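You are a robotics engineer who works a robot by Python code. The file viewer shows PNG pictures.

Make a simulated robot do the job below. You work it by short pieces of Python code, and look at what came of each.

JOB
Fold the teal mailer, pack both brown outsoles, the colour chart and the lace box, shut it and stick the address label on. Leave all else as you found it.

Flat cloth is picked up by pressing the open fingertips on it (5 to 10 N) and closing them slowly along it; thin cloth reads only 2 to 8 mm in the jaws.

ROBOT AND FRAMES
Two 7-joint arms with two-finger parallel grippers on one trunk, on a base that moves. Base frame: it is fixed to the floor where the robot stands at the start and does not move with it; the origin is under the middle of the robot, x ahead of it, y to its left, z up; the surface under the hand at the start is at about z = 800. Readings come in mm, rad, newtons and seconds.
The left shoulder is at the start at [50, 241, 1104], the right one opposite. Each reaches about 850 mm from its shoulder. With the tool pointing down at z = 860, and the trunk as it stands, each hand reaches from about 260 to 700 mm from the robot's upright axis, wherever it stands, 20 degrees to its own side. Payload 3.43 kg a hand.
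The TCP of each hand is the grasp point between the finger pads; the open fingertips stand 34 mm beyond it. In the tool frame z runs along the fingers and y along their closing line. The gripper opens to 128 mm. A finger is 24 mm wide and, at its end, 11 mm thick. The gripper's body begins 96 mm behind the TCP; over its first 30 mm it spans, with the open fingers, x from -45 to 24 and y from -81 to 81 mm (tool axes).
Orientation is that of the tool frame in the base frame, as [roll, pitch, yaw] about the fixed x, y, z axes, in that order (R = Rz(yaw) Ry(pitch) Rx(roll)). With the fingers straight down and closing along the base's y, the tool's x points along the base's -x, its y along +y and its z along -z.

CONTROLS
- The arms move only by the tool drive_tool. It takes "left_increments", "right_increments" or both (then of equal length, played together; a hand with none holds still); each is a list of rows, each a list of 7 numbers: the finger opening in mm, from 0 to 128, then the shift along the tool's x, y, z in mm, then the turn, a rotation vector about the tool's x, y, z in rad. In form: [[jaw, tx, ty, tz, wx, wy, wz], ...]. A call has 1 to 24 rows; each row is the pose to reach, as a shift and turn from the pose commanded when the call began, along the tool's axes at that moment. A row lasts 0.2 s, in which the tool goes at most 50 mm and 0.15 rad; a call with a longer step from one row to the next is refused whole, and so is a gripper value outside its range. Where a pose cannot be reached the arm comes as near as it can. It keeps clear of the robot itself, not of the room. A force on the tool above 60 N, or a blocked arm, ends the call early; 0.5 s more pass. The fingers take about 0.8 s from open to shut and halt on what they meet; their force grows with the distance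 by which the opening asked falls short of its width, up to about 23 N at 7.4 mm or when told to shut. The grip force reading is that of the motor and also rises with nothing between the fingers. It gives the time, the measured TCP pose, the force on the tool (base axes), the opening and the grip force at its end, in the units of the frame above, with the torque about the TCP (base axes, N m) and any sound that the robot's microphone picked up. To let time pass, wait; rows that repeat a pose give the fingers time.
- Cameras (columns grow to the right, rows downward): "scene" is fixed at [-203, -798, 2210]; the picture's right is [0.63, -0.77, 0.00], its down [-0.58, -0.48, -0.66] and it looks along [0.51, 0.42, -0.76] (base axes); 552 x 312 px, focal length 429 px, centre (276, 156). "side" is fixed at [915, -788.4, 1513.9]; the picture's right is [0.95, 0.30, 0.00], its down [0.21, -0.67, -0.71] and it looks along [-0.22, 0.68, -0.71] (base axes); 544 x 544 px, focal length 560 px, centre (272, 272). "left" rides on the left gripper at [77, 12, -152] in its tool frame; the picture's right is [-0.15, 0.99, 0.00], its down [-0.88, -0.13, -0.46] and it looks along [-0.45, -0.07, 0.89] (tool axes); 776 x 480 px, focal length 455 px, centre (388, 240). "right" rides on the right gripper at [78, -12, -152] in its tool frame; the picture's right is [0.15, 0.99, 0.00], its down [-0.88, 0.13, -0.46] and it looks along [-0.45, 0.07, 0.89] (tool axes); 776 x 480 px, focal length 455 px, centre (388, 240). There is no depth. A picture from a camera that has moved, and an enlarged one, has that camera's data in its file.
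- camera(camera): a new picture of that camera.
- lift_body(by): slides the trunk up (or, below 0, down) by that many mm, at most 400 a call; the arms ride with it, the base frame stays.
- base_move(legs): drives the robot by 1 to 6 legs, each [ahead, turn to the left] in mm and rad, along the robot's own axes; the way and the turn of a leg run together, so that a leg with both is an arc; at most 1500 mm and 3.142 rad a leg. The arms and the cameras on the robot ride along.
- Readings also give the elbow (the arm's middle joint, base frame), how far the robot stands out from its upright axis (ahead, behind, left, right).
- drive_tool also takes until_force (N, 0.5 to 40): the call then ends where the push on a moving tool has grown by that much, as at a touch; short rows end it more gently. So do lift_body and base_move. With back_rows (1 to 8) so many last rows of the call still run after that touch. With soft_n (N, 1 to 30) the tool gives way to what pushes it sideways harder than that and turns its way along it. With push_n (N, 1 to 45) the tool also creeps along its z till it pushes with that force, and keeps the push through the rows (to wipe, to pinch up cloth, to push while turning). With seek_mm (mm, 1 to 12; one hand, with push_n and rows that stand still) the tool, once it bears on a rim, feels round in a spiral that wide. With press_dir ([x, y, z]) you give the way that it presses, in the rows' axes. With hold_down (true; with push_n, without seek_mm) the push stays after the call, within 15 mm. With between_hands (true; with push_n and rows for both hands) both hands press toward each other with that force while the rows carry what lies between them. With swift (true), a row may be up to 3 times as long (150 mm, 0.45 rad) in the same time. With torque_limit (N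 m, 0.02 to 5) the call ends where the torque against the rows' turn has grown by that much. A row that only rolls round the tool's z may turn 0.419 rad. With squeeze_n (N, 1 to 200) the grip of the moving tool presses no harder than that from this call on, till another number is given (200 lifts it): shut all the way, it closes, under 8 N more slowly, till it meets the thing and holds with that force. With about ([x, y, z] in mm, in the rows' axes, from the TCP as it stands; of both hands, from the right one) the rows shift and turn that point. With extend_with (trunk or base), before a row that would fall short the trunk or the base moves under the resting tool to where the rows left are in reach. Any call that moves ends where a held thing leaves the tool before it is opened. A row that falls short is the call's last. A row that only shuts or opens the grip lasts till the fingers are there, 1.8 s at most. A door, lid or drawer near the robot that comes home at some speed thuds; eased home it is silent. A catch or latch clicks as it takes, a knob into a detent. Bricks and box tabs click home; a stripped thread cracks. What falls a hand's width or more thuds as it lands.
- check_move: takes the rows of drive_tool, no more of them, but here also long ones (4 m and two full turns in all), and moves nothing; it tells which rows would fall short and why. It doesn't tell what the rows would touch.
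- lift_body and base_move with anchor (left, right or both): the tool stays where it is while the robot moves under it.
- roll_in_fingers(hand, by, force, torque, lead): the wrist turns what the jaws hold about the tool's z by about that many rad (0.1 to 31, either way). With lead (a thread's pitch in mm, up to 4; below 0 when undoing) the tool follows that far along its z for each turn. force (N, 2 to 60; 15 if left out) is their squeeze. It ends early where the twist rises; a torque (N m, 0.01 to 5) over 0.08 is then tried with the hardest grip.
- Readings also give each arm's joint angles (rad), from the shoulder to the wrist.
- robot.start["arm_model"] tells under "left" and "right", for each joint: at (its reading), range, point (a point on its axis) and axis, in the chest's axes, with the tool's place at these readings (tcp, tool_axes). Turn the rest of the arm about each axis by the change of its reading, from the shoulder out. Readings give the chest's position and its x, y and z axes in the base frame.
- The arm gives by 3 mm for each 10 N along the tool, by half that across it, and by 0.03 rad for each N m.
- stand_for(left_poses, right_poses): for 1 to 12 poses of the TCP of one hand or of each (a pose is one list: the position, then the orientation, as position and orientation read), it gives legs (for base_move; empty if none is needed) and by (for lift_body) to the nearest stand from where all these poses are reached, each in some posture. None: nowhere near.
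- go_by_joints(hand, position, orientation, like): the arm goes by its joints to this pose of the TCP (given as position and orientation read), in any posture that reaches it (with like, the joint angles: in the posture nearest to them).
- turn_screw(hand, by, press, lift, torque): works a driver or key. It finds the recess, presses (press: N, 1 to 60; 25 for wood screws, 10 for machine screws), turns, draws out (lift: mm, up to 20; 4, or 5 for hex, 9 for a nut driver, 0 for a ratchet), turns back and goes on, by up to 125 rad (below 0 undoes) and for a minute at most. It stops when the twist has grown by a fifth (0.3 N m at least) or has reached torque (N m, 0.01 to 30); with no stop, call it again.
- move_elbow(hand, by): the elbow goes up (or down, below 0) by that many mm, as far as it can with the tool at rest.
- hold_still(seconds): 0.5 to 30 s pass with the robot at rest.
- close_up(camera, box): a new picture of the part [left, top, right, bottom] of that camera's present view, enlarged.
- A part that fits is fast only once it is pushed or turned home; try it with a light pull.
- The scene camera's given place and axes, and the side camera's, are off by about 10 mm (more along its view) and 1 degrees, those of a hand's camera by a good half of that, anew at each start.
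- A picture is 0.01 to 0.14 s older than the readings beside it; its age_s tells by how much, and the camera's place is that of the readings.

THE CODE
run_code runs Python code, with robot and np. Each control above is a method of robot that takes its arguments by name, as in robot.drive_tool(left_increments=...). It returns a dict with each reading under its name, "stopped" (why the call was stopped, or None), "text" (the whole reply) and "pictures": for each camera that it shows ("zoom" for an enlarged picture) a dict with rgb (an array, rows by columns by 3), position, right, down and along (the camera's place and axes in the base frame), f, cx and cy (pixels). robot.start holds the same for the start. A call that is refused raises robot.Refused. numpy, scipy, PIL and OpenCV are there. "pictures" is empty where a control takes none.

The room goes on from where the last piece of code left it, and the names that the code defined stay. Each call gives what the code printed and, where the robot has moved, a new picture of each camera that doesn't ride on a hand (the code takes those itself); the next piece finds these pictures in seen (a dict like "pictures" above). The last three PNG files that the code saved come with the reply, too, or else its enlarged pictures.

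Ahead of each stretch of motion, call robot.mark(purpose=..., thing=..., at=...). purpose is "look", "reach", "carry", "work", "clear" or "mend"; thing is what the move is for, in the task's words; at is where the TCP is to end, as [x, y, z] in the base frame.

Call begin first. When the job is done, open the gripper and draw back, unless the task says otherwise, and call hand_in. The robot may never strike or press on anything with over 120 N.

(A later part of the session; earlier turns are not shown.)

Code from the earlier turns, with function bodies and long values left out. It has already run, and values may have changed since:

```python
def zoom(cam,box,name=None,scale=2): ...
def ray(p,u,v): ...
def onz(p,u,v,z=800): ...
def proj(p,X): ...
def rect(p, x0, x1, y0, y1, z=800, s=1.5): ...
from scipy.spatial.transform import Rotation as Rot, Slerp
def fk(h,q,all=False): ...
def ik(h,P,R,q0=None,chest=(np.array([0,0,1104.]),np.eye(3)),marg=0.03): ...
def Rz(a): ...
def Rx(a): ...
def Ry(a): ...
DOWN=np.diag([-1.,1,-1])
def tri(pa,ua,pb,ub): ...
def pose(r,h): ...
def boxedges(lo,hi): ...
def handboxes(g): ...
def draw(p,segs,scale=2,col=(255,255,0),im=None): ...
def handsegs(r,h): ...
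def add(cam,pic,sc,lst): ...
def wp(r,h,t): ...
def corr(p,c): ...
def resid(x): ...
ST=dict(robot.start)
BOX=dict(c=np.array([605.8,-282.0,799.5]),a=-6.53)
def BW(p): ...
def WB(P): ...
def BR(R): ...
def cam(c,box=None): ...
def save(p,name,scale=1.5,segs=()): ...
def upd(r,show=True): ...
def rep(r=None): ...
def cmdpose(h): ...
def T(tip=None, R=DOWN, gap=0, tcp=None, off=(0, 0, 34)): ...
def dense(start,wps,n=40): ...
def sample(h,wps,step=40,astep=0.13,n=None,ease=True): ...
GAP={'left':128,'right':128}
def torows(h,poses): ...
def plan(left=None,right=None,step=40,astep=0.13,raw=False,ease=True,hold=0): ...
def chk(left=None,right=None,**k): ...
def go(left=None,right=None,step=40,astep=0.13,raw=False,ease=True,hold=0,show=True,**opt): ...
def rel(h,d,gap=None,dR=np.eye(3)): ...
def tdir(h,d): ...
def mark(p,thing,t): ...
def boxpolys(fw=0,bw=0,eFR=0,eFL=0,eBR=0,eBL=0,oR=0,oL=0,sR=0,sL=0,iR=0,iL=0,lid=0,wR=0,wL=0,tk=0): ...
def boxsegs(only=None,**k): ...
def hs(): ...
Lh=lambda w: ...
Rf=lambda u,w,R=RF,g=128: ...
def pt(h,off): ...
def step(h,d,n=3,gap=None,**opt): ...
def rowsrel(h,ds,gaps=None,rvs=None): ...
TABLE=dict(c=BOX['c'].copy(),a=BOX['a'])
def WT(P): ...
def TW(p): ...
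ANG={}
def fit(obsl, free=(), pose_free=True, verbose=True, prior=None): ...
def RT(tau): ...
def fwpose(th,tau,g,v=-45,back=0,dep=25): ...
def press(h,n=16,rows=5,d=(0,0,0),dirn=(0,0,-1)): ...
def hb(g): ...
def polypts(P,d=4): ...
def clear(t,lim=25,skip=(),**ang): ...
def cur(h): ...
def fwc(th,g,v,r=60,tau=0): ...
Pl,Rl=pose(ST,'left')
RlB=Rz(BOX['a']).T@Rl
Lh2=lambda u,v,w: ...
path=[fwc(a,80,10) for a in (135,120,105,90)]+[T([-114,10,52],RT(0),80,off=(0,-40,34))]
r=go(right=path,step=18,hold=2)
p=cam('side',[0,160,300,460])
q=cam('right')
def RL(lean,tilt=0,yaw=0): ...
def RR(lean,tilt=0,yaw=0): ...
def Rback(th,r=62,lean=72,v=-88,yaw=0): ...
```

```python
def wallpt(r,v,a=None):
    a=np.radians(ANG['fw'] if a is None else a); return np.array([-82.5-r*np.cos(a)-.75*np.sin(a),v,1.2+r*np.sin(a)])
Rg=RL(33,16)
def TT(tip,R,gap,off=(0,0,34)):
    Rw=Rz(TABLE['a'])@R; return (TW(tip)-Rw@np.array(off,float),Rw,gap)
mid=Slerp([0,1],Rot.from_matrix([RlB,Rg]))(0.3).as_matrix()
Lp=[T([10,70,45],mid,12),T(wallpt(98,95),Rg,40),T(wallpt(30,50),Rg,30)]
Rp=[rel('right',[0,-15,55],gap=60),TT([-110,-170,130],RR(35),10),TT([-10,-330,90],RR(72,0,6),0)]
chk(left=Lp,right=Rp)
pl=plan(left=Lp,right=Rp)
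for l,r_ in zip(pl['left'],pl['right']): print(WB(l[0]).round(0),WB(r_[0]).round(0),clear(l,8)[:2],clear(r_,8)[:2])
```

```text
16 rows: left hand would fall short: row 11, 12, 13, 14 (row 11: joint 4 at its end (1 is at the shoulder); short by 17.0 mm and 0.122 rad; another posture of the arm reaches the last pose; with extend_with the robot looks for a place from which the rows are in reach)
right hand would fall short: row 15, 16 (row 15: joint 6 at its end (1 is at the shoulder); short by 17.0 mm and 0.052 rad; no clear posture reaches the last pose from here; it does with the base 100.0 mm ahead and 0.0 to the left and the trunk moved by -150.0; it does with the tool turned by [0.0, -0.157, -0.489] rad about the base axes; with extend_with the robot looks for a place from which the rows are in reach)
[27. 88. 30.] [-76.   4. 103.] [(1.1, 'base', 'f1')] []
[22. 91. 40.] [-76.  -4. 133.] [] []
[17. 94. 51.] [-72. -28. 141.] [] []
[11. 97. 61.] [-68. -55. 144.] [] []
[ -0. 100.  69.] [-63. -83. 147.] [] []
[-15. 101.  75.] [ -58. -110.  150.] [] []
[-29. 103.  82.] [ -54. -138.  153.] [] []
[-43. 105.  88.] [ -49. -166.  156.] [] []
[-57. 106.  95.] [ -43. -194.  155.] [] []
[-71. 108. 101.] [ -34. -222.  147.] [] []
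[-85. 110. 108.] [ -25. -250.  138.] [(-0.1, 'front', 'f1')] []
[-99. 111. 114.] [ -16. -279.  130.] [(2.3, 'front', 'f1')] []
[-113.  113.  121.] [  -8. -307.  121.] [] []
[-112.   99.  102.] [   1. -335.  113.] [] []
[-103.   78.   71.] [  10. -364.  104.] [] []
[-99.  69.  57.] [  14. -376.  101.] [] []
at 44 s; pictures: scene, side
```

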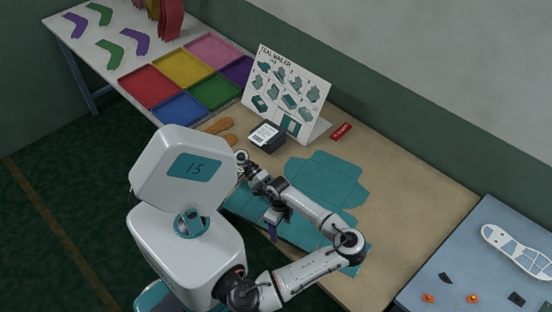

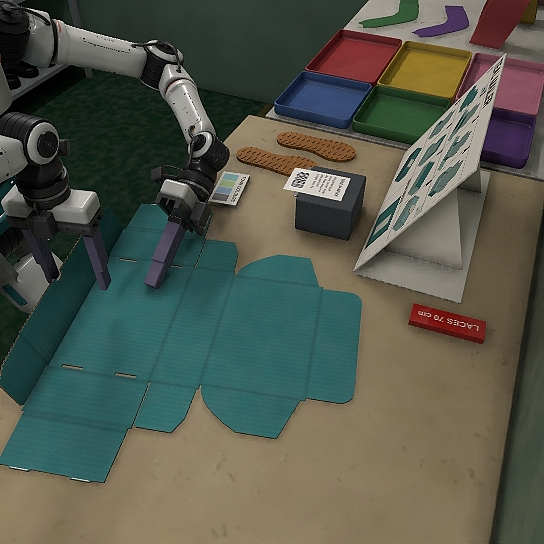

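```python
def chest(dz=0,du=0):
    A=np.array(ST['chest axes']).T
    return (np.array(ST['chest position'])+np.array([0,0,dz])+A[:,0]*du,A)
def track(h,wps,dz=0,du=0,q=None,pr=True):
    q=np.array(ST[h+'_joint angles']) if q is None else q; ch=chest(dz,du); out=[]
    for w in wps:
        q,e=ik(h,w[0],w[1],q,ch); el=ch[0]+ch[1]@fk(h,q,True)[2][3]
        if pr: print('  ',h[0],'err',round(e,1),'q',q.round(2),'elbow',WT(el).round(0))
    return q
Rg=RL(8,16)
mid=Slerp([0,1],Rot.from_matrix([RlB,Rg]))(0.3).as_matrix()
Lp=[T([10,70,50],mid,12),T(wallpt(98,58)+[8,0,0],Rg,44),T(wallpt(30,45),Rg,30)]
Rp=[rel('right',[0,-15,55],gap=60),TT([-120,-190,130],RR(35),10),TT([-60,-310,90],RR(66,0,-25),0)]
chk(left=Lp,right=Rp)
pl=plan(left=Lp,right=Rp)
print([ (i,clear(l,6)[:2],clear(r_,6)[:2]) for i,(l,r_) in enumerate(zip(pl['left'],pl['right'])) if clear(l,6) or clear(r_,6)])
qL=track('left',Lp); qR=track('right',Rp)
old=dict(BOX); BOX.update(c=TW([-156,12,0]),a=TABLE['a'])
print('target frame')
gp=T(wallpt(30,45),Rg,0)
def moved(t,dp,R,about):
    Rw=Rz(BOX['a'])@R@Rz(BOX['a']).T; A=BW(about); return (A+Rw@(t[0]-A)+Rz(BOX['a'])@np.array(dp,float),Rw@t[1],t[2])
up=moved(gp,[0,0,100],Rx(-15)@Ry(12),[-82.5,0,0])
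track('left',[gp,up,gp,T([-15,85,1.5],RL(68),0,off=(-12,0,34))],q=qL)
track('right',[T([135,-215,38],RR(76,0,-20)),T([145,-150,34],RR(77,0,-8)),T([150,-90,24],RR(78,0,4))]+[Rback(a,yaw=8) for a in (45,90,140)],q=qR)
BOX.update(old)
```

```text
17 rows: every row is in reach
[(0, [(1.3, 'base', 'f1')], []), (11, [(4.6, 'front', 'f1')], []), (12, [(1.5, 'front', 'f1')], [])]
   l err 0.0 q [ 0.94  0.96 -1.14  2.15 -1.78  0.8  -1.52] elbow [-347.  520.  200.]
   l err 0.0 q [ 1.49  0.22 -1.34  2.23 -1.82  1.84  0.57] elbow [-199.  326.  286.]
   l err 0.0 q [ 1.39  0.23 -1.5   2.18 -2.01  1.73  0.53] elbow [-203.  327.  252.]
   r err 0.0 q [ 1.82  0.46 -1.61  1.97 -1.35  1.54 -0.29] elbow [-218. -324.  376.]
   r err 0.0 q [ 1.64  1.25 -1.51  1.83 -1.01  1.34 -1.01] elbow [-378. -495.  316.]
   r err 0.0 q [ 1.32  1.48 -1.64  1.48 -0.3   1.05 -1.71] elbow [-449. -515.  293.]
target frame
   l err 0.0 q [ 1.38  0.38 -1.51  2.41 -2.01  1.67  0.38] elbow [-215.  374.  253.]
   l err 0.0 q [ 1.37  0.66 -1.13  2.35 -1.56  1.52  0.08] elbow [-253.  452.  264.]
   l err 0.0 q [ 1.35  0.38 -1.48  2.41 -2.02  1.71  0.36] elbow [-217.  373.  243.]
   l err 0.0 q [ 0.38  0.92 -0.7   1.89 -1.11  0.97 -1.3 ] elbow [-419.  512.  127.]
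   r err 0.0 q [ 1.09  1.18 -1.58  1.36 -0.06  0.96 -1.99] elbow [-374. -487.  243.]
   r err 0.0 q [ 1.15  0.94 -1.61  1.16 -0.13  1.13 -1.96] elbow [-314. -446.  225.]
   r err 0.0 q [ 1.18  0.65 -1.63  0.83 -0.17  1.36 -1.97] elbow [-258. -379.  206.]
   r err 0.0 q [ 1.27  0.68 -1.69  0.92 -0.25  1.34 -1.91] elbow [-255. -386.  229.]
   r err 0.0 q [ 1.3   0.86 -1.7   1.25 -0.27  1.2  -1.86] elbow [-287. -429.  245.]
   r err 0.0 q [ 1.29  1.   -1.71  1.51 -0.3   1.07 -1.85] elbow [-319. -456.  252.]
at 44 s; pictures: scene, side
```

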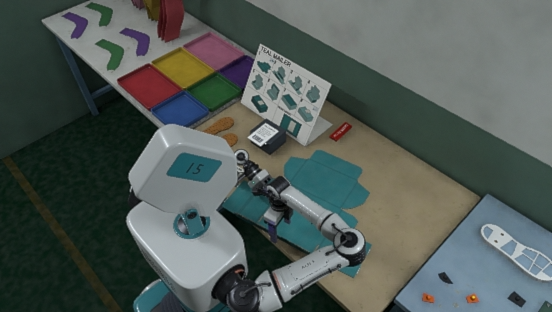

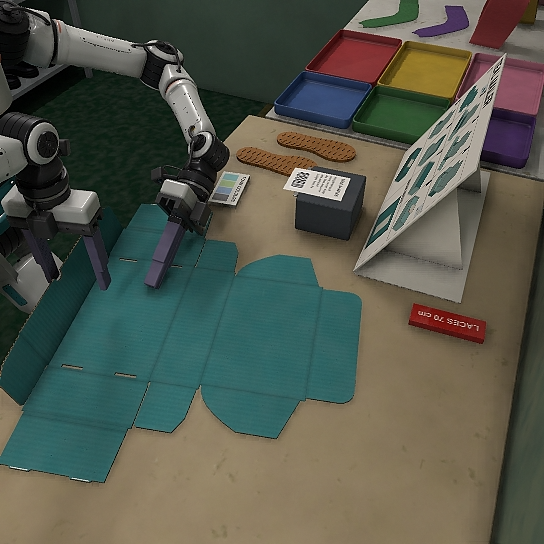

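```python
Lp=[T([10,70,50],mid,12),T([-60,62,100],Slerp([0,1],Rot.from_matrix([RlB,Rg]))(0.75).as_matrix(),40),T(wallpt(96,56)+[4,0,0],Rg,44),T(wallpt(30,45),Rg,26)]
mark('reach','teal mailer',Lp[-1])
r=go(left=Lp,right=Rp)
print(WB(pose(ST,'left')[0])-WB(Lp[-1][0]))
def grip(h,g,n=1,**opt):
    GAP[h]=g; return upd(robot.drive_tool(**{h+'_increments':[[g,0,0,0,0,0,0]]*n},**opt))
save(cam('left'),'b.png',1.5,boxsegs(**ANG))
```

```text
t 48.1 stopped: None | left joints allow a turn about the tool's z of: [3.665, -2.618] / right joints allow a turn about the tool's z of: [4.712, -1.222]
  l tcp [-100.    47.5   53.4] tip [-90.8  43.6  20.9] F [ 0.6  0.1 -0.5] T [-0.   -0.02  0.03] gap 26.0 0.1 z [ 0.27 -0.11 -0.96] q [ 1.49  0.21 -1.6   2.16 -1.96  1.63  0.58]
  r tcp [ -43.6 -337.7  106.1] tip [ -24.3 -313.4   92.2] F [-0.2  0.3  0.5] T [-0.04  0.    0.01] gap 0.0 18.0 z [ 0.57  0.71 -0.41] q [ 1.21  1.48 -1.5   1.48 -0.33  1.05 -1.69]
[ 0.69 -2.25 -9.02]
at 48 s; pictures: scene, side, b.png
```

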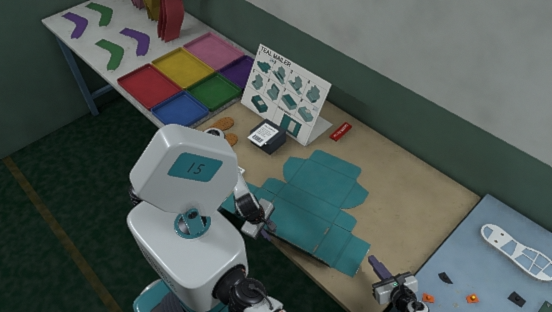

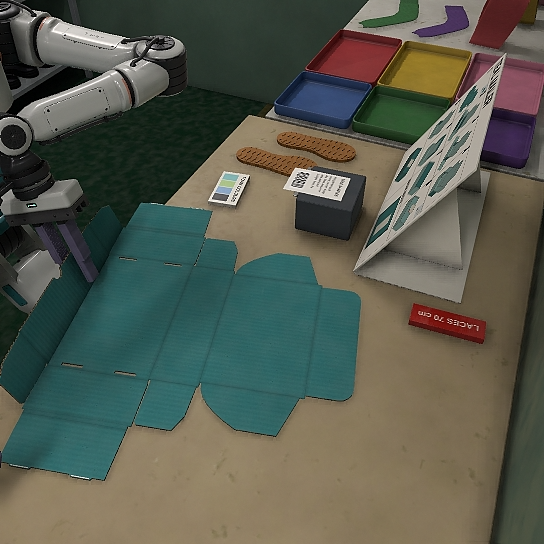

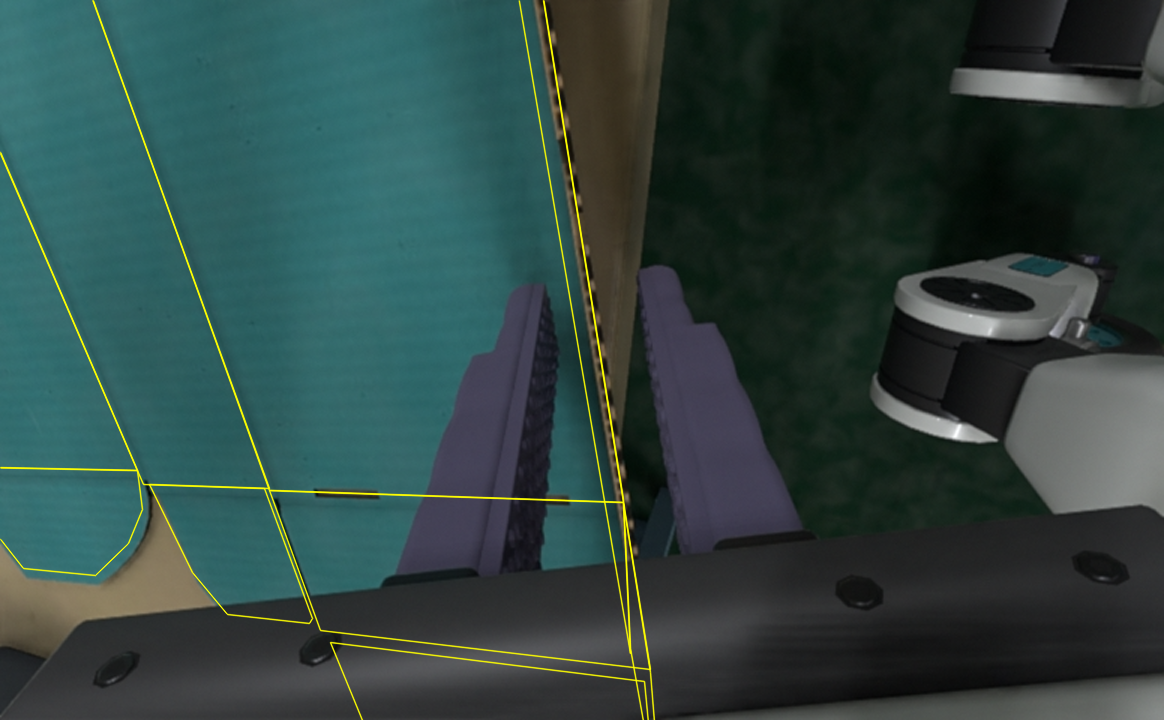

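```python
mark('reach','teal mailer',cur('left'))
r=grip('left',0,1)
p=cam('side',[0,160,400,500]); save(p,'a.png',2,boxsegs(**ANG))
```

```text
t 48.9 stopped: None | left joints allow a turn about the tool's z of: [3.665, -2.618]
  l tcp [-99.8  47.5  53.8] tip [-90.5  43.4  21.4] F [-0.6  0.6  0.7] T [-0.04 -0.05  0.04] gap 3.0 22.5 z [ 0.27 -0.12 -0.95] q [ 1.49  0.21 -1.6   2.16 -1.96  1.63  0.58]
  r tcp [ -43.6 -337.7  106.2] tip [ -24.3 -313.4   92.3] F [0.2 0.1 0.3] T [ 0.02  0.03 -0.01] gap 0.0 17.9 z [ 0.57  0.71 -0.41] q [ 1.21  1.48 -1.5   1.48 -0.33  1.05 -1.69]
at 49 s; pictures: scene, side, a.png
```

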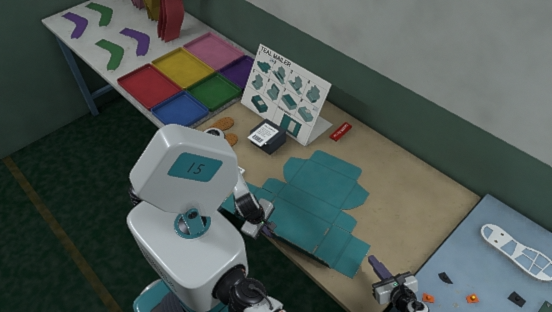

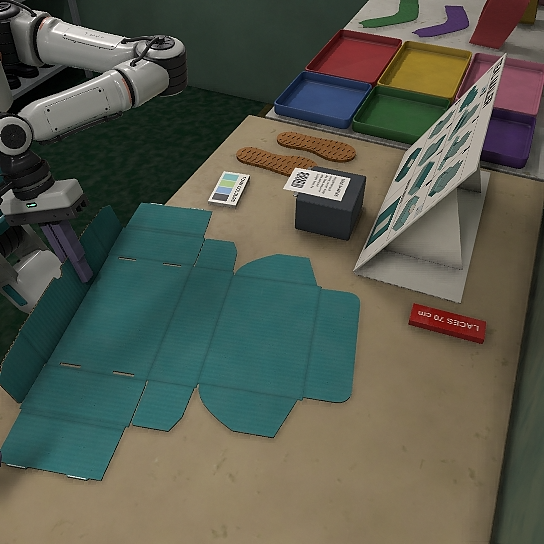

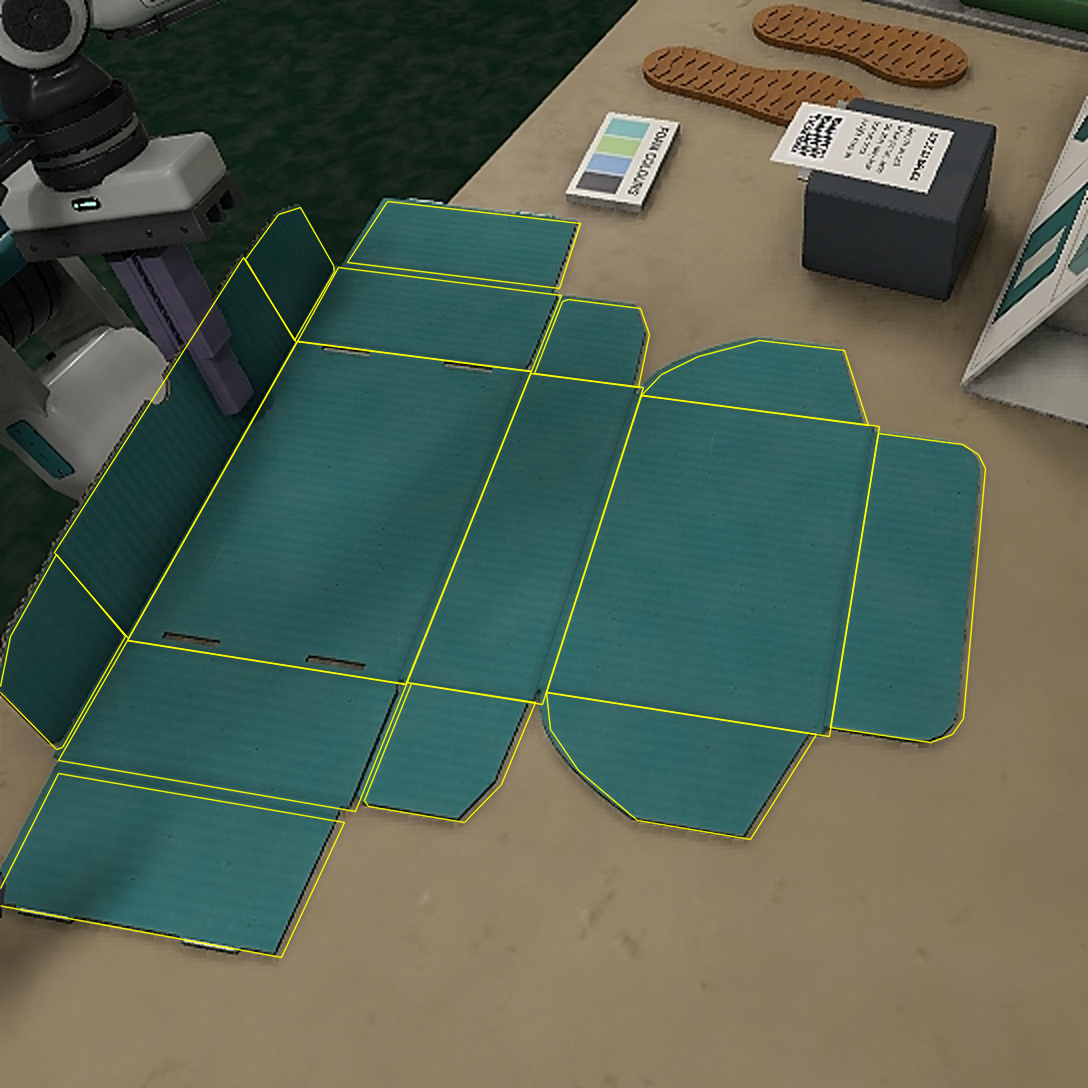

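```python
BOX['c']=BW([-2.5,0,0])
Pl,Rl=pose(ST,'left'); HB=(WB(Pl),Rz(BOX['a']).T@Rl)
B0=dict(BOX)
B1=dict(c=TW([-157,10,0]),a=TABLE['a'])
def held(B,dz=0,roll=0,pitch=0,du=0):
    Rb=Rz(B['a']); A=np.array([-82.5,0,0.]); Rr=Rx(-roll)@Ry(pitch)
    return (B['c']+Rb@(A+Rr@(HB[0]-A)+np.array([du,0,dz])),Rb@Rr@HB[1],0)
def Bmix(s): return dict(c=B0['c']*(1-s)+B1['c']*s,a=B0['a']*(1-s)+B1['a']*s)
Lp=[held(Bmix(.3),12,1,3),held(Bmix(.7),45,6,8,5),held(B1,100,15,13,12)]
chk(left=Lp)
mark('carry','teal mailer',Lp[-1])
r=go(left=Lp,step=16,astep=.05,hold=2)
print([l for l in r['text'].split('\n') if 'mean' in l])
BOX.update(B1)
p=cam('side',[0,130,400,530]); save(p,'a.png',2); q=cam('right'); save(q,'b.png',1.5)
```

```text
5 rows: every row is in reach
t 51.4 stopped: None | left joints allow a turn about the tool's z of: [2.967, -2.967]
  l tcp [-99.2  96.9 140.9] tip [-100.4   84.4  109.3] F [ 0.5 -0.1 -0.6] T [ 0.11 -0.09  0.  ] gap 3.0 23.0 z [-0.04 -0.37 -0.93] q [ 1.5   0.66 -1.28  2.29 -1.53  1.42  0.06]
  r tcp [ -41.  -337.8  106. ] tip [ -21.7 -313.5   92.1] F [-0.9  0.7  0.3] T [-0.   -0.01  0.01] gap 0.0 18.2 z [ 0.57  0.71 -0.41] q [ 1.21  1.48 -1.51  1.48 -0.33  1.05 -1.69]
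['left_mean force: [0.44, 0.25, -0.23]', 'right_mean force: [0.17, 0.08, 0.01]']
at 51 s; pictures: scene, side, a.png, b.png
```

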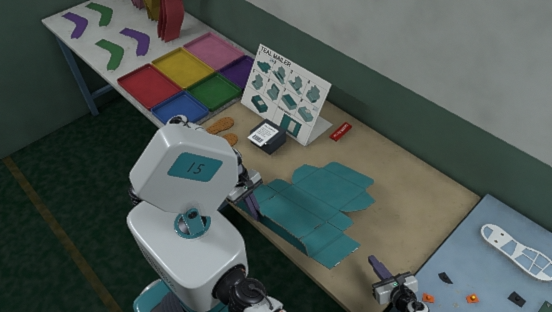

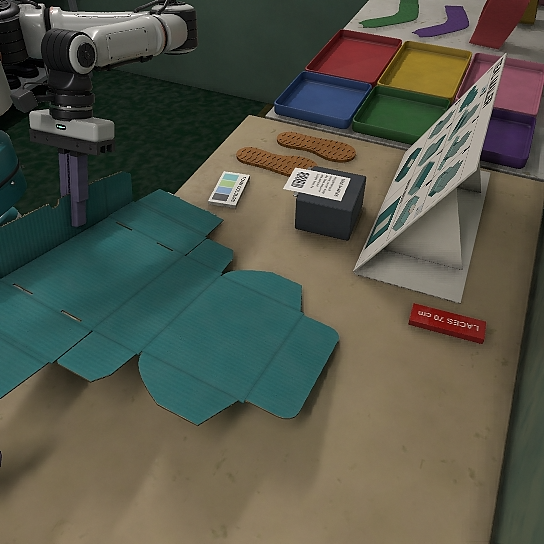

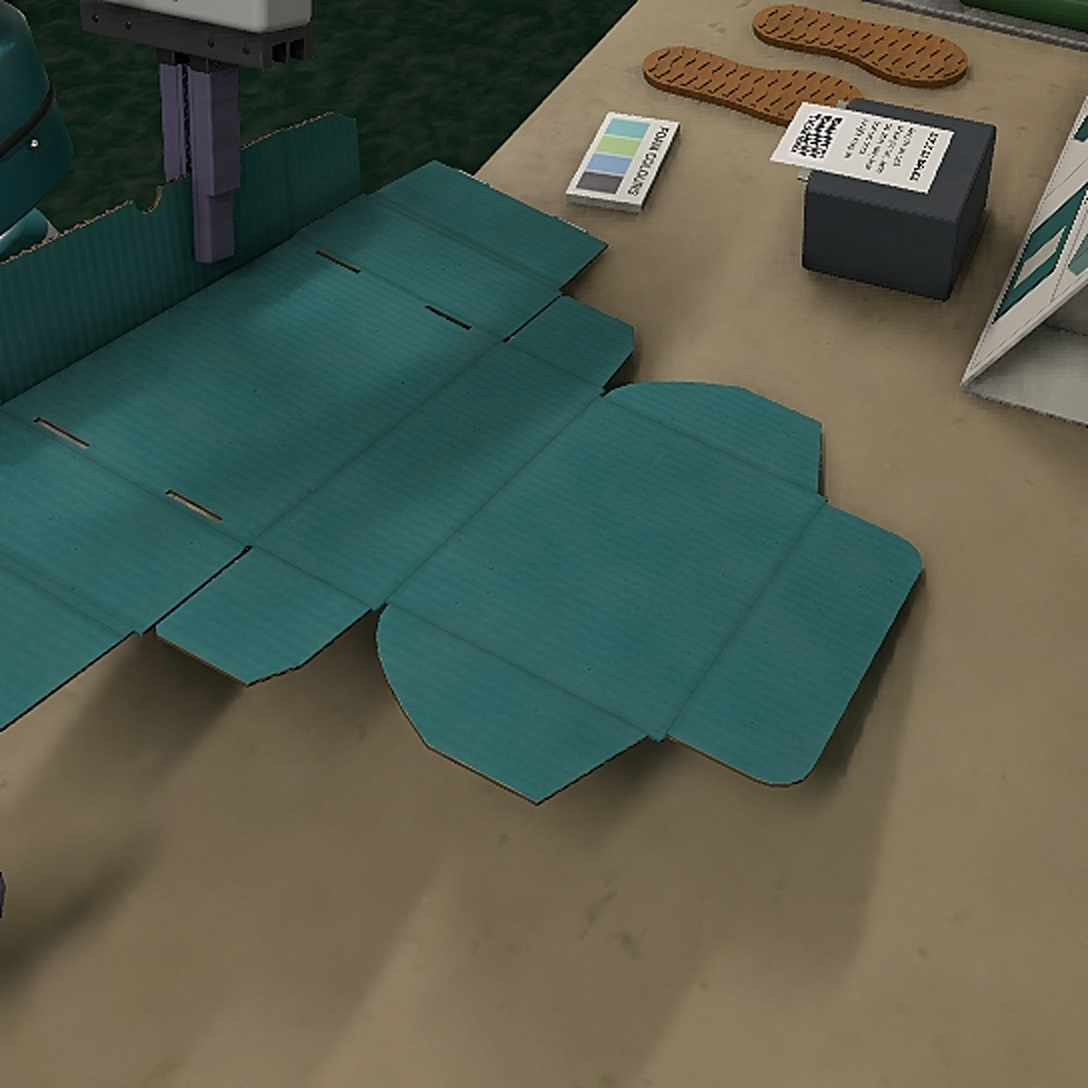

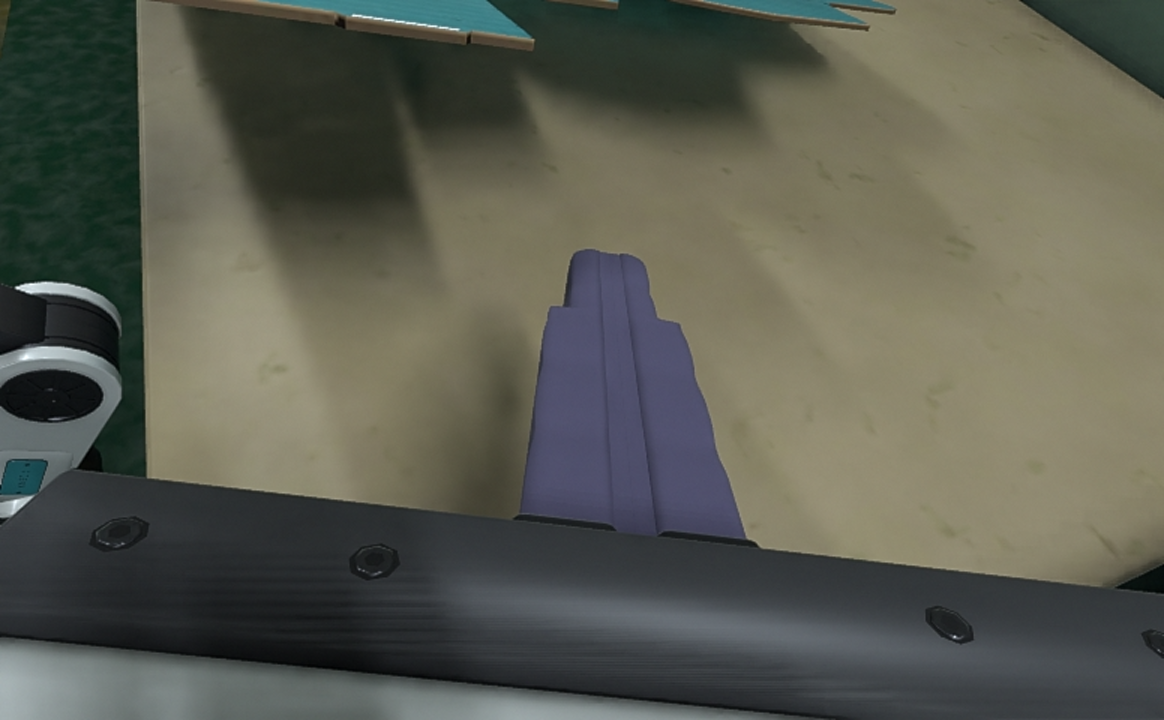

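```python
for n,a,b in(('ear',(247,683),(617,2)),('wing',(538,801),(868,26))):
    X,e=tri(p,(a[0]/2,a[1]/2),q,(b[0]/1.5,b[1]/1.5)); print(n,WB(X),e)
Rp=[T([125,-270,55],RR(74,0,-22)),T([138,-210,36],RR(77,0,-16)),T([147,-150,28],RR(78,0,-5)),T([150,-88,24],RR(78,0,6))]
chk(right=Rp)
for t in Rp:
    print([ (k,round(min(WB(t[0]+t[1]@np.array([x,y,z]))[2] for x in(lo[0],hi[0]) for y in(lo[1],hi[1]) for z in(lo[2],hi[2])))) for k,(lo,hi) in hb(0).items()], WT(t[0]-236*t[1][:,2]))
```

```text
ear [ 149.44 -201.63  116.58] 0.04273392560478145
wing [ 293.68 -189.17   92.51] 0.49401053252630917
8 rows: every row is in reach
[('f1', 43), ('f2', 43), ('r1', 51), ('r2', 51), ('body', 68), ('motor', 48), ('wrist', 65), ('joint', 75), ('cam', 132)] [-129.23 -500.64  129.42]
[('f1', 24), ('f2', 24), ('r1', 30), ('r2', 30), ('body', 42), ('motor', 21), ('wrist', 37), ('joint', 44), ('cam', 104)] [ -91.51 -452.89   96.74]
[('f1', 16), ('f2', 16), ('r1', 21), ('r2', 21), ('body', 32), ('motor', 11), ('wrist', 26), ('joint', 32), ('cam', 94)] [ -33.02 -403.09   84.14]
[('f1', 12), ('f2', 12), ('r1', 17), ('r2', 17), ('body', 28), ('motor', 7), ('wrist', 22), ('joint', 28), ('cam', 90)] [  20.61 -340.65   80.14]
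at 51 s; pictures: scene, side
```

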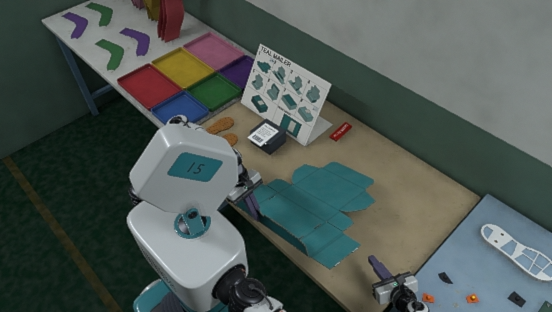

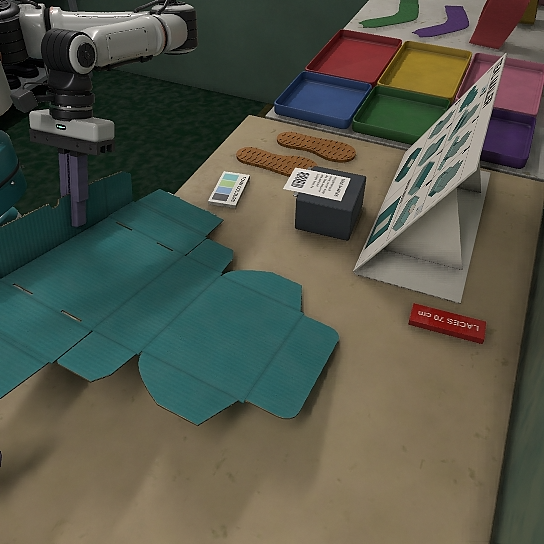

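```python
Rp=[T([125,-270,55],RR(74,0,-22)),T([138,-210,38],RR(76,0,-16)),T([147,-150,31],RR(77,0,-5)),T([150,-88,27],RR(77,0,6))]
mark('reach','teal mailer',Rp[-1])
r=go(right=Rp,step=32,astep=.1)
Lp=[held(B1,50,9,7,6),held(B1,15,5,0,1),held(B1,3,3,-5,0)]
mark('carry','teal mailer',Lp[-1])
r=go(left=Lp,step=18,astep=.06)
p=cam('side',[0,130,400,530]); save(p,'a.png',2,boxsegs(**ANG)); q=cam('right'); save(q,'b.png',1.5)
```

```text
t 53.7 stopped: None | right joints allow a turn about the tool's z of: [5.236, -1.222]
  l tcp [-73.8  60.3 141.2] tip [-72.   47.9 109.6] F [-0.4 -0.  -0.6] T [ 0.1   0.   -0.01] gap 3.0 22.8 z [ 0.05 -0.37 -0.93] q [ 1.5   0.65 -1.28  2.28 -1.52  1.43  0.06]
  r tcp [ 153.7 -120.7   35.7] tip [150.1 -87.7  28.2] F [ 0.3 -0.6 -0.6] T [-0.    0.03 -0.03] gap 0.0 18.3 z [-0.1   0.97 -0.22] q [ 1.2   0.64 -1.63  0.82 -0.2   1.39 -1.95]
t 55.5 stopped: None | left joints allow a turn about the tool's z of: [4.363, -2.793]
  l tcp [-100.5   50.7   53.9] tip [-88.2  45.   22.7] F [-0.3  0.1  0.9] T [ 0.04 -0.06  0.12] gap 3.0 23.1 z [ 0.36 -0.17 -0.92] q [ 1.44  0.36 -1.63  2.47 -2.13  1.63  0.5 ]
  r tcp [ 153.8 -121.2   35.7] tip [150.4 -88.2  28.2] F [-0.2  0.4 -0.7] T [ 0.09 -0.04  0.  ] gap 0.0 18.0 z [-0.1   0.97 -0.22] q [ 1.2   0.64 -1.63  0.82 -0.19  1.39 -1.96]
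at 56 s; pictures: scene, side, a.png, b.png
```

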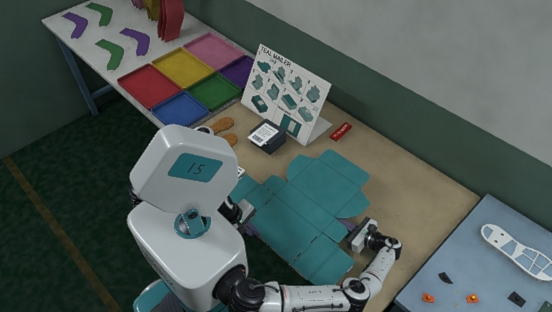

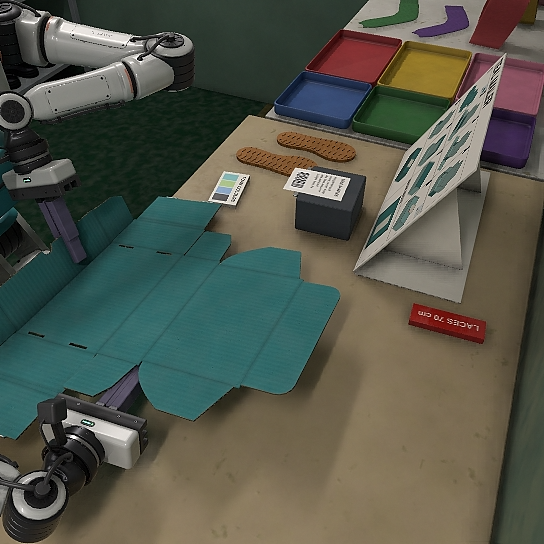

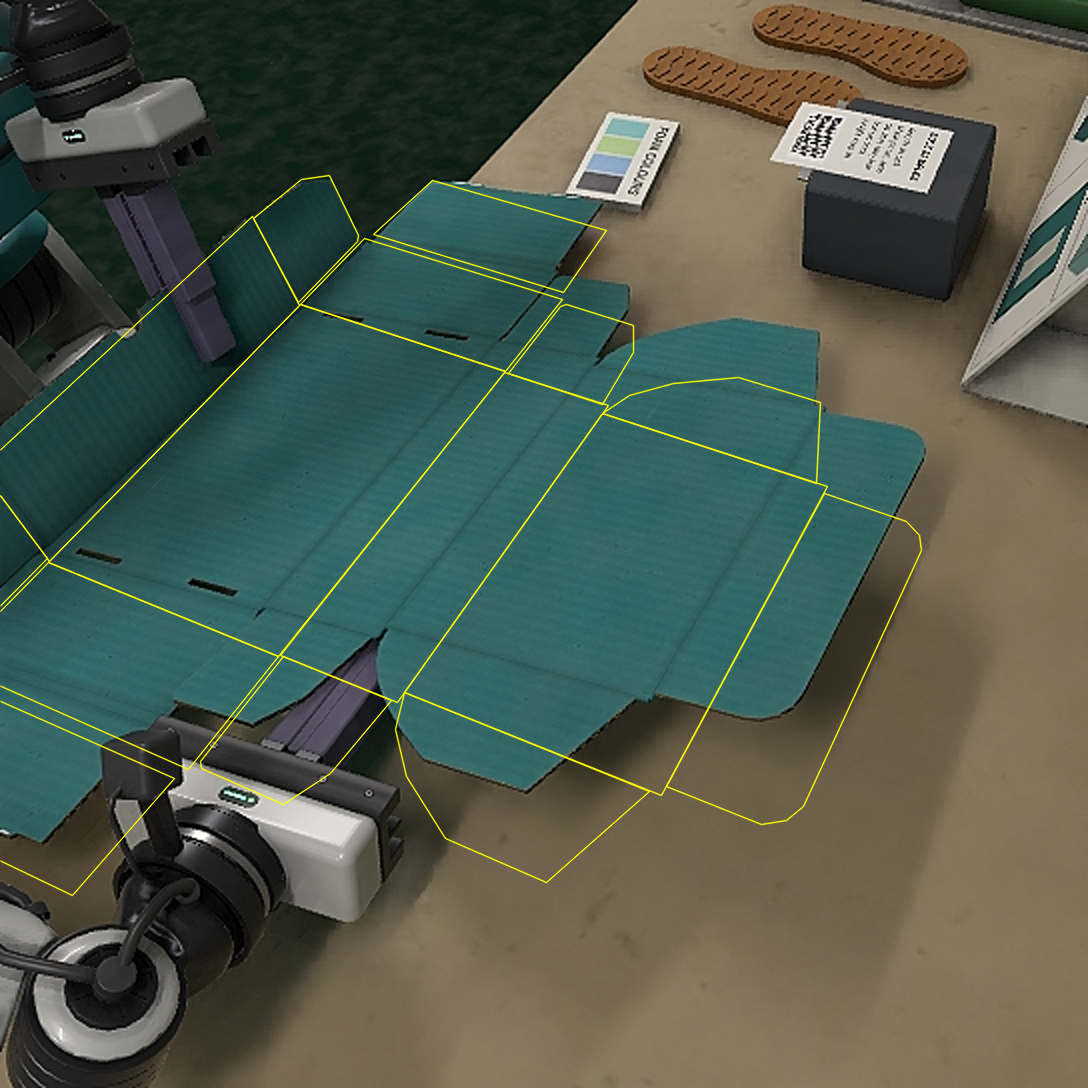

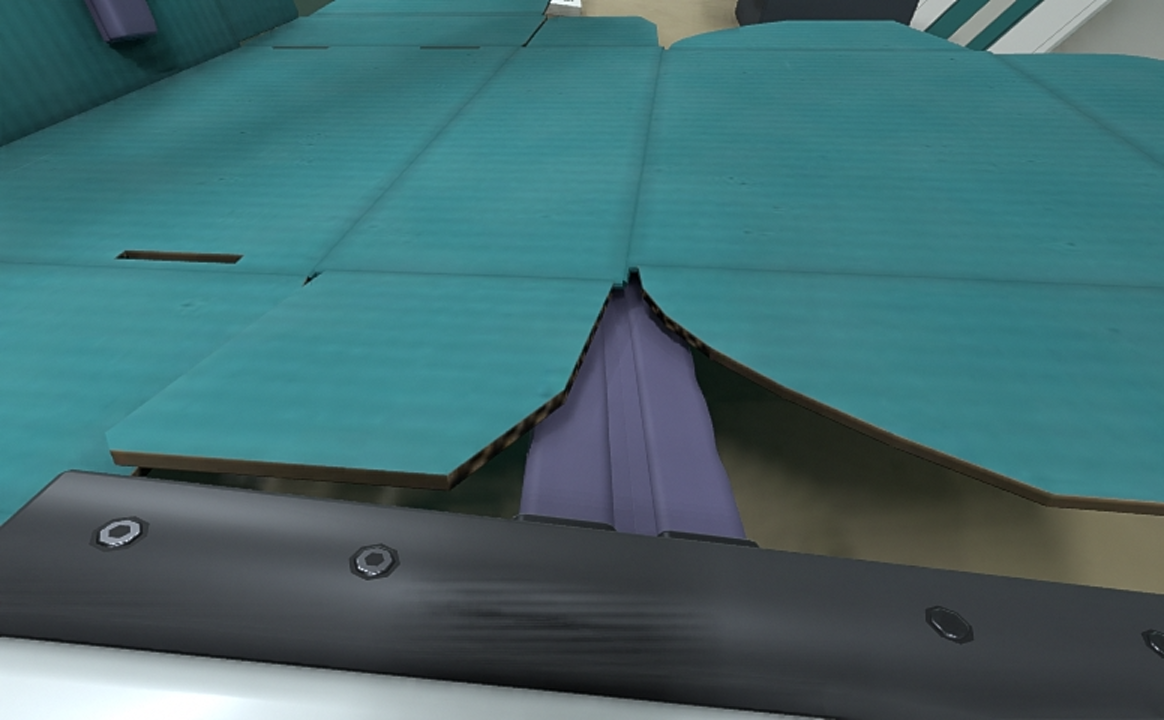

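```python
for n,a,b in(('BR',(259,612),(312,278)),('HR',(384,631),(635,270)),('BL',(503,340),(528,45)),('HL',(601,362),(665,48)),('slotR',(236,594),(240,262)),('earR',(252,722),(447,476)),('wR',(424,760),(1046,494))):
    X,e=tri(p,(a[0]/2,a[1]/2),q,(b[0]/1.5,b[1]/1.5)); print(n,WB(X),round(e,1))
P_,R_=pose(ST,'left'); print(Rz(BOX['a']).T@R_)
save(cam('left'),'b.png',1.5)
```

```text
BR [  83.58 -128.85   46.31] 0.2
HR [ 157.19 -117.53   57.21] 1.5
BL [ 84.47 125.77  30.25] 0.1
HL [157.1  124.68  40.87] 2.3
slotR [  61.06 -120.99   40.79] 0.4
earR [ 135.83 -196.81   70.17] 1.6
wR [ 223.   -178.73   69.  ] 4.2
[[-0.04 -0.93  0.36]
 [-0.99 -0.02 -0.17]
 [ 0.16 -0.36 -0.92]]
at 56 s; pictures: b.png
```

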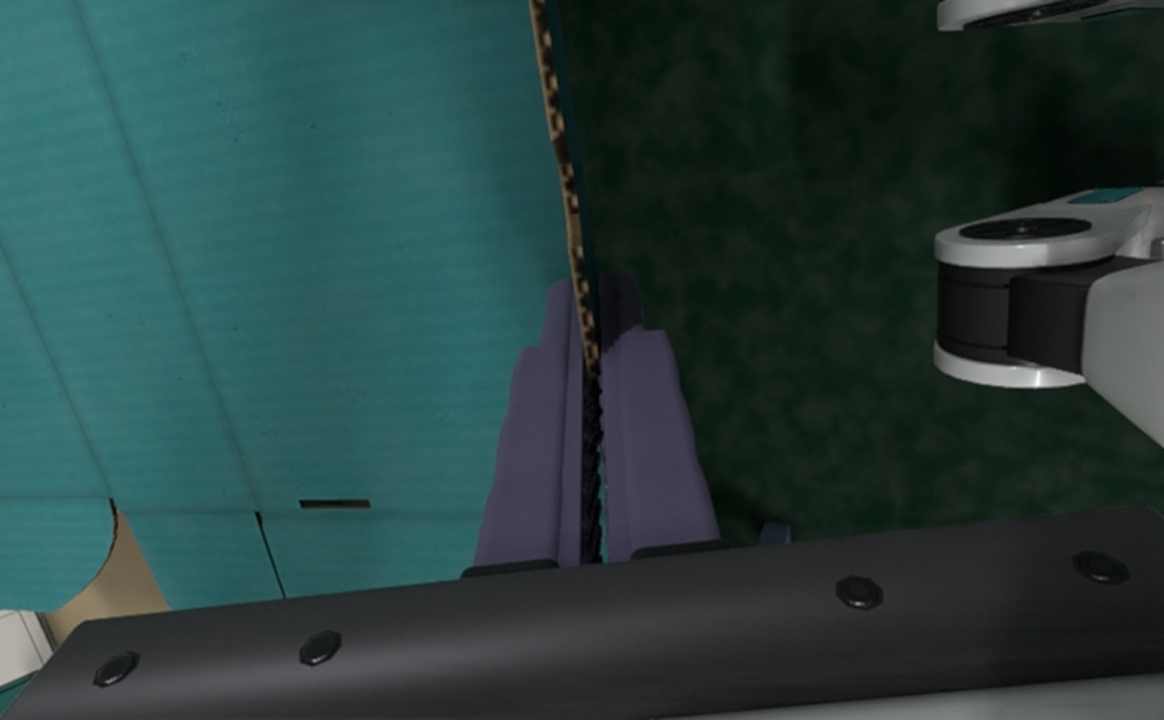

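```python
Pl,Rl=pose(ST,'left'); Rg2=Rz(BOX['a']).T@Rl
Rh=RL(68); SL=Slerp([0,1],Rot.from_matrix([Rg2,Rh]))
Lh3=lambda w,u=-17,v=86:T([u,v,w],Rh,0,off=(-12,0,34))
mark('clear','teal mailer',rel('left',[0,0,5]))
r=go(left=[rel('left',[0,0,4],gap=56)],raw=True,show=False)
Lp=[T([-90,50,55],SL(.05).as_matrix(),66),T([-80,60,92],SL(.25).as_matrix(),56),T([-35,78,85],SL(.6).as_matrix(),10),Lh3(45,-20),Lh3(16)]
chk(left=Lp)
pl=plan(left=Lp); print([(i,clear(l,6)[:2]) for i,l in enumerate(pl['left']) if clear(l,6)])
mark('reach','teal mailer',Lp[-1])
r=go(left=Lp)
p=cam('side',[0,130,400,530]); save(p,'a.png',2,boxsegs(**ANG))
```

```text
11 rows: left hand would fall short: row 2, 3, 4, 5 (row 2: joint 4 at its end (1 is at the shoulder); short by 23.0 mm and 0.105 rad; another posture of the arm reaches the last pose; with extend_with the robot looks for a place from which the rows are in reach)
[(2, [(5.8, 'front', 'f1')])]
t 57.5 stopped: None | left hand out of reach, approached as far as the arm can: row 2 (row 2: joint 4 at its end (1 is at the shoulder); short by 23.0 mm and 0.105 rad) / left joints allow a turn about the tool's z of: [5.061, -2.793]
  l tcp [-100.5   55.    82. ] tip [-88.9  47.7  50.9] F [-0.7  0.2  0.1] T [-0.01 -0.01 -0.03] gap 61.3 0.0 z [ 0.34 -0.21 -0.92] q [ 1.5   0.44 -1.54  2.51 -2.02  1.59  0.46]
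  r tcp [ 153.9 -120.8   35.7] tip [150.4 -87.8  28.2] F [ 0.8  0.7 -0.6] T [ 0.06 -0.02 -0.01] gap 0.0 17.7 z [-0.1   0.97 -0.22] q [ 1.2   0.64 -1.63  0.83 -0.2   1.39 -1.95]
at 58 s; pictures: scene, side, a.png
```

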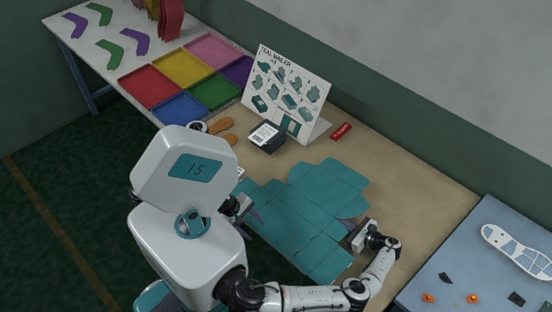

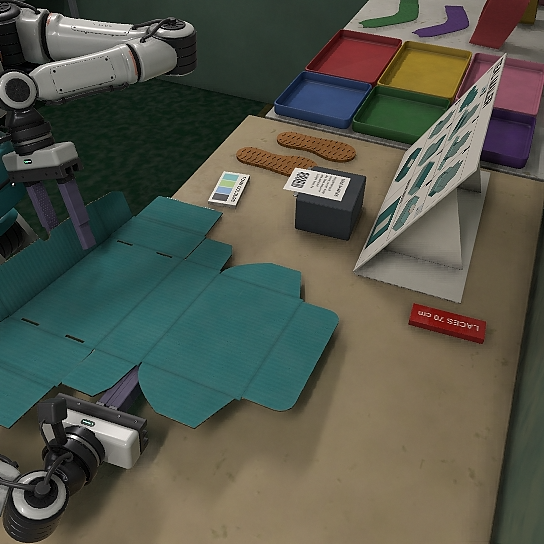

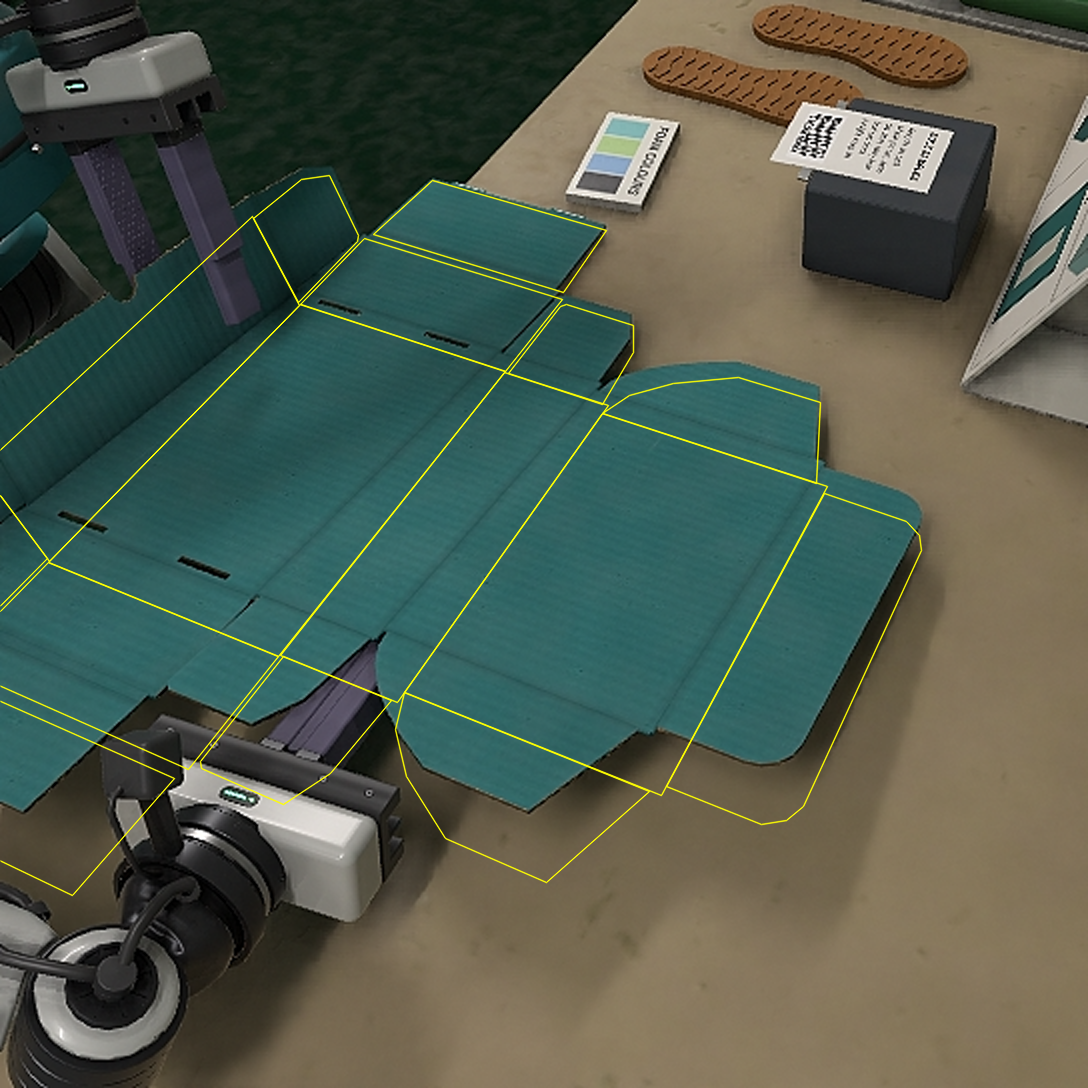

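```python
def ok(left=None,right=None,**k):
    pl=plan(left,right,**k); n=len(next(iter(pl.values())))
    idx=range(n) if n<=24 else np.unique(np.linspace(0,n-1,24).round().astype(int))
    t=robot.check_move(**{h+'_increments':torows(h,[p[i] for i in idx]) for h,p in pl.items()})['text']
    if 'every row is in reach' not in t or 'short' in t: raise Exception(t)
def gox(left=None,right=None,**k):
    ok(left,right,**{a:b for a,b in k.items() if a in('step','astep','raw','ease')}); return go(left,right,**k)
GAP['left']=61
Lp=[T([-92,50,85],RL(14,7),62),T([-88,54,120],RL(18,0),56),T([-40,72,112],RL(40,0),14),Lh3(62,-18),Lh3(34)]
mark('reach','teal mailer',Lp[-1])
r=gox(left=Lp)
p=cam('side',[0,130,400,530]); save(p,'a.png',2,boxsegs(**ANG)); q=cam('left'); save(q,'b.png',1.5,boxsegs(**ANG))
```

```text
t 60.3 stopped: None | left joints allow a turn about the tool's z of: [1.745, -5.236]
  l tcp [-16.1 113.7  57.4] tip [-16.1  82.2  44.6] F [-0.2 -0.5 -0.2] T [-0.02  0.02  0.  ] gap 0.0 17.9 z [ 0.   -0.93 -0.38] q [ 0.66  1.08 -1.01  1.97 -0.91  0.82 -1.33]
  r tcp [ 153.9 -120.8   35.8] tip [150.4 -87.8  28.3] F [ 0.4 -0.5 -0.7] T [ 0.01  0.02 -0.03] gap 0.0 17.7 z [-0.1   0.97 -0.22] q [ 1.2   0.64 -1.63  0.82 -0.2   1.39 -1.96]
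at 60 s; pictures: scene, side, a.png, b.png
```

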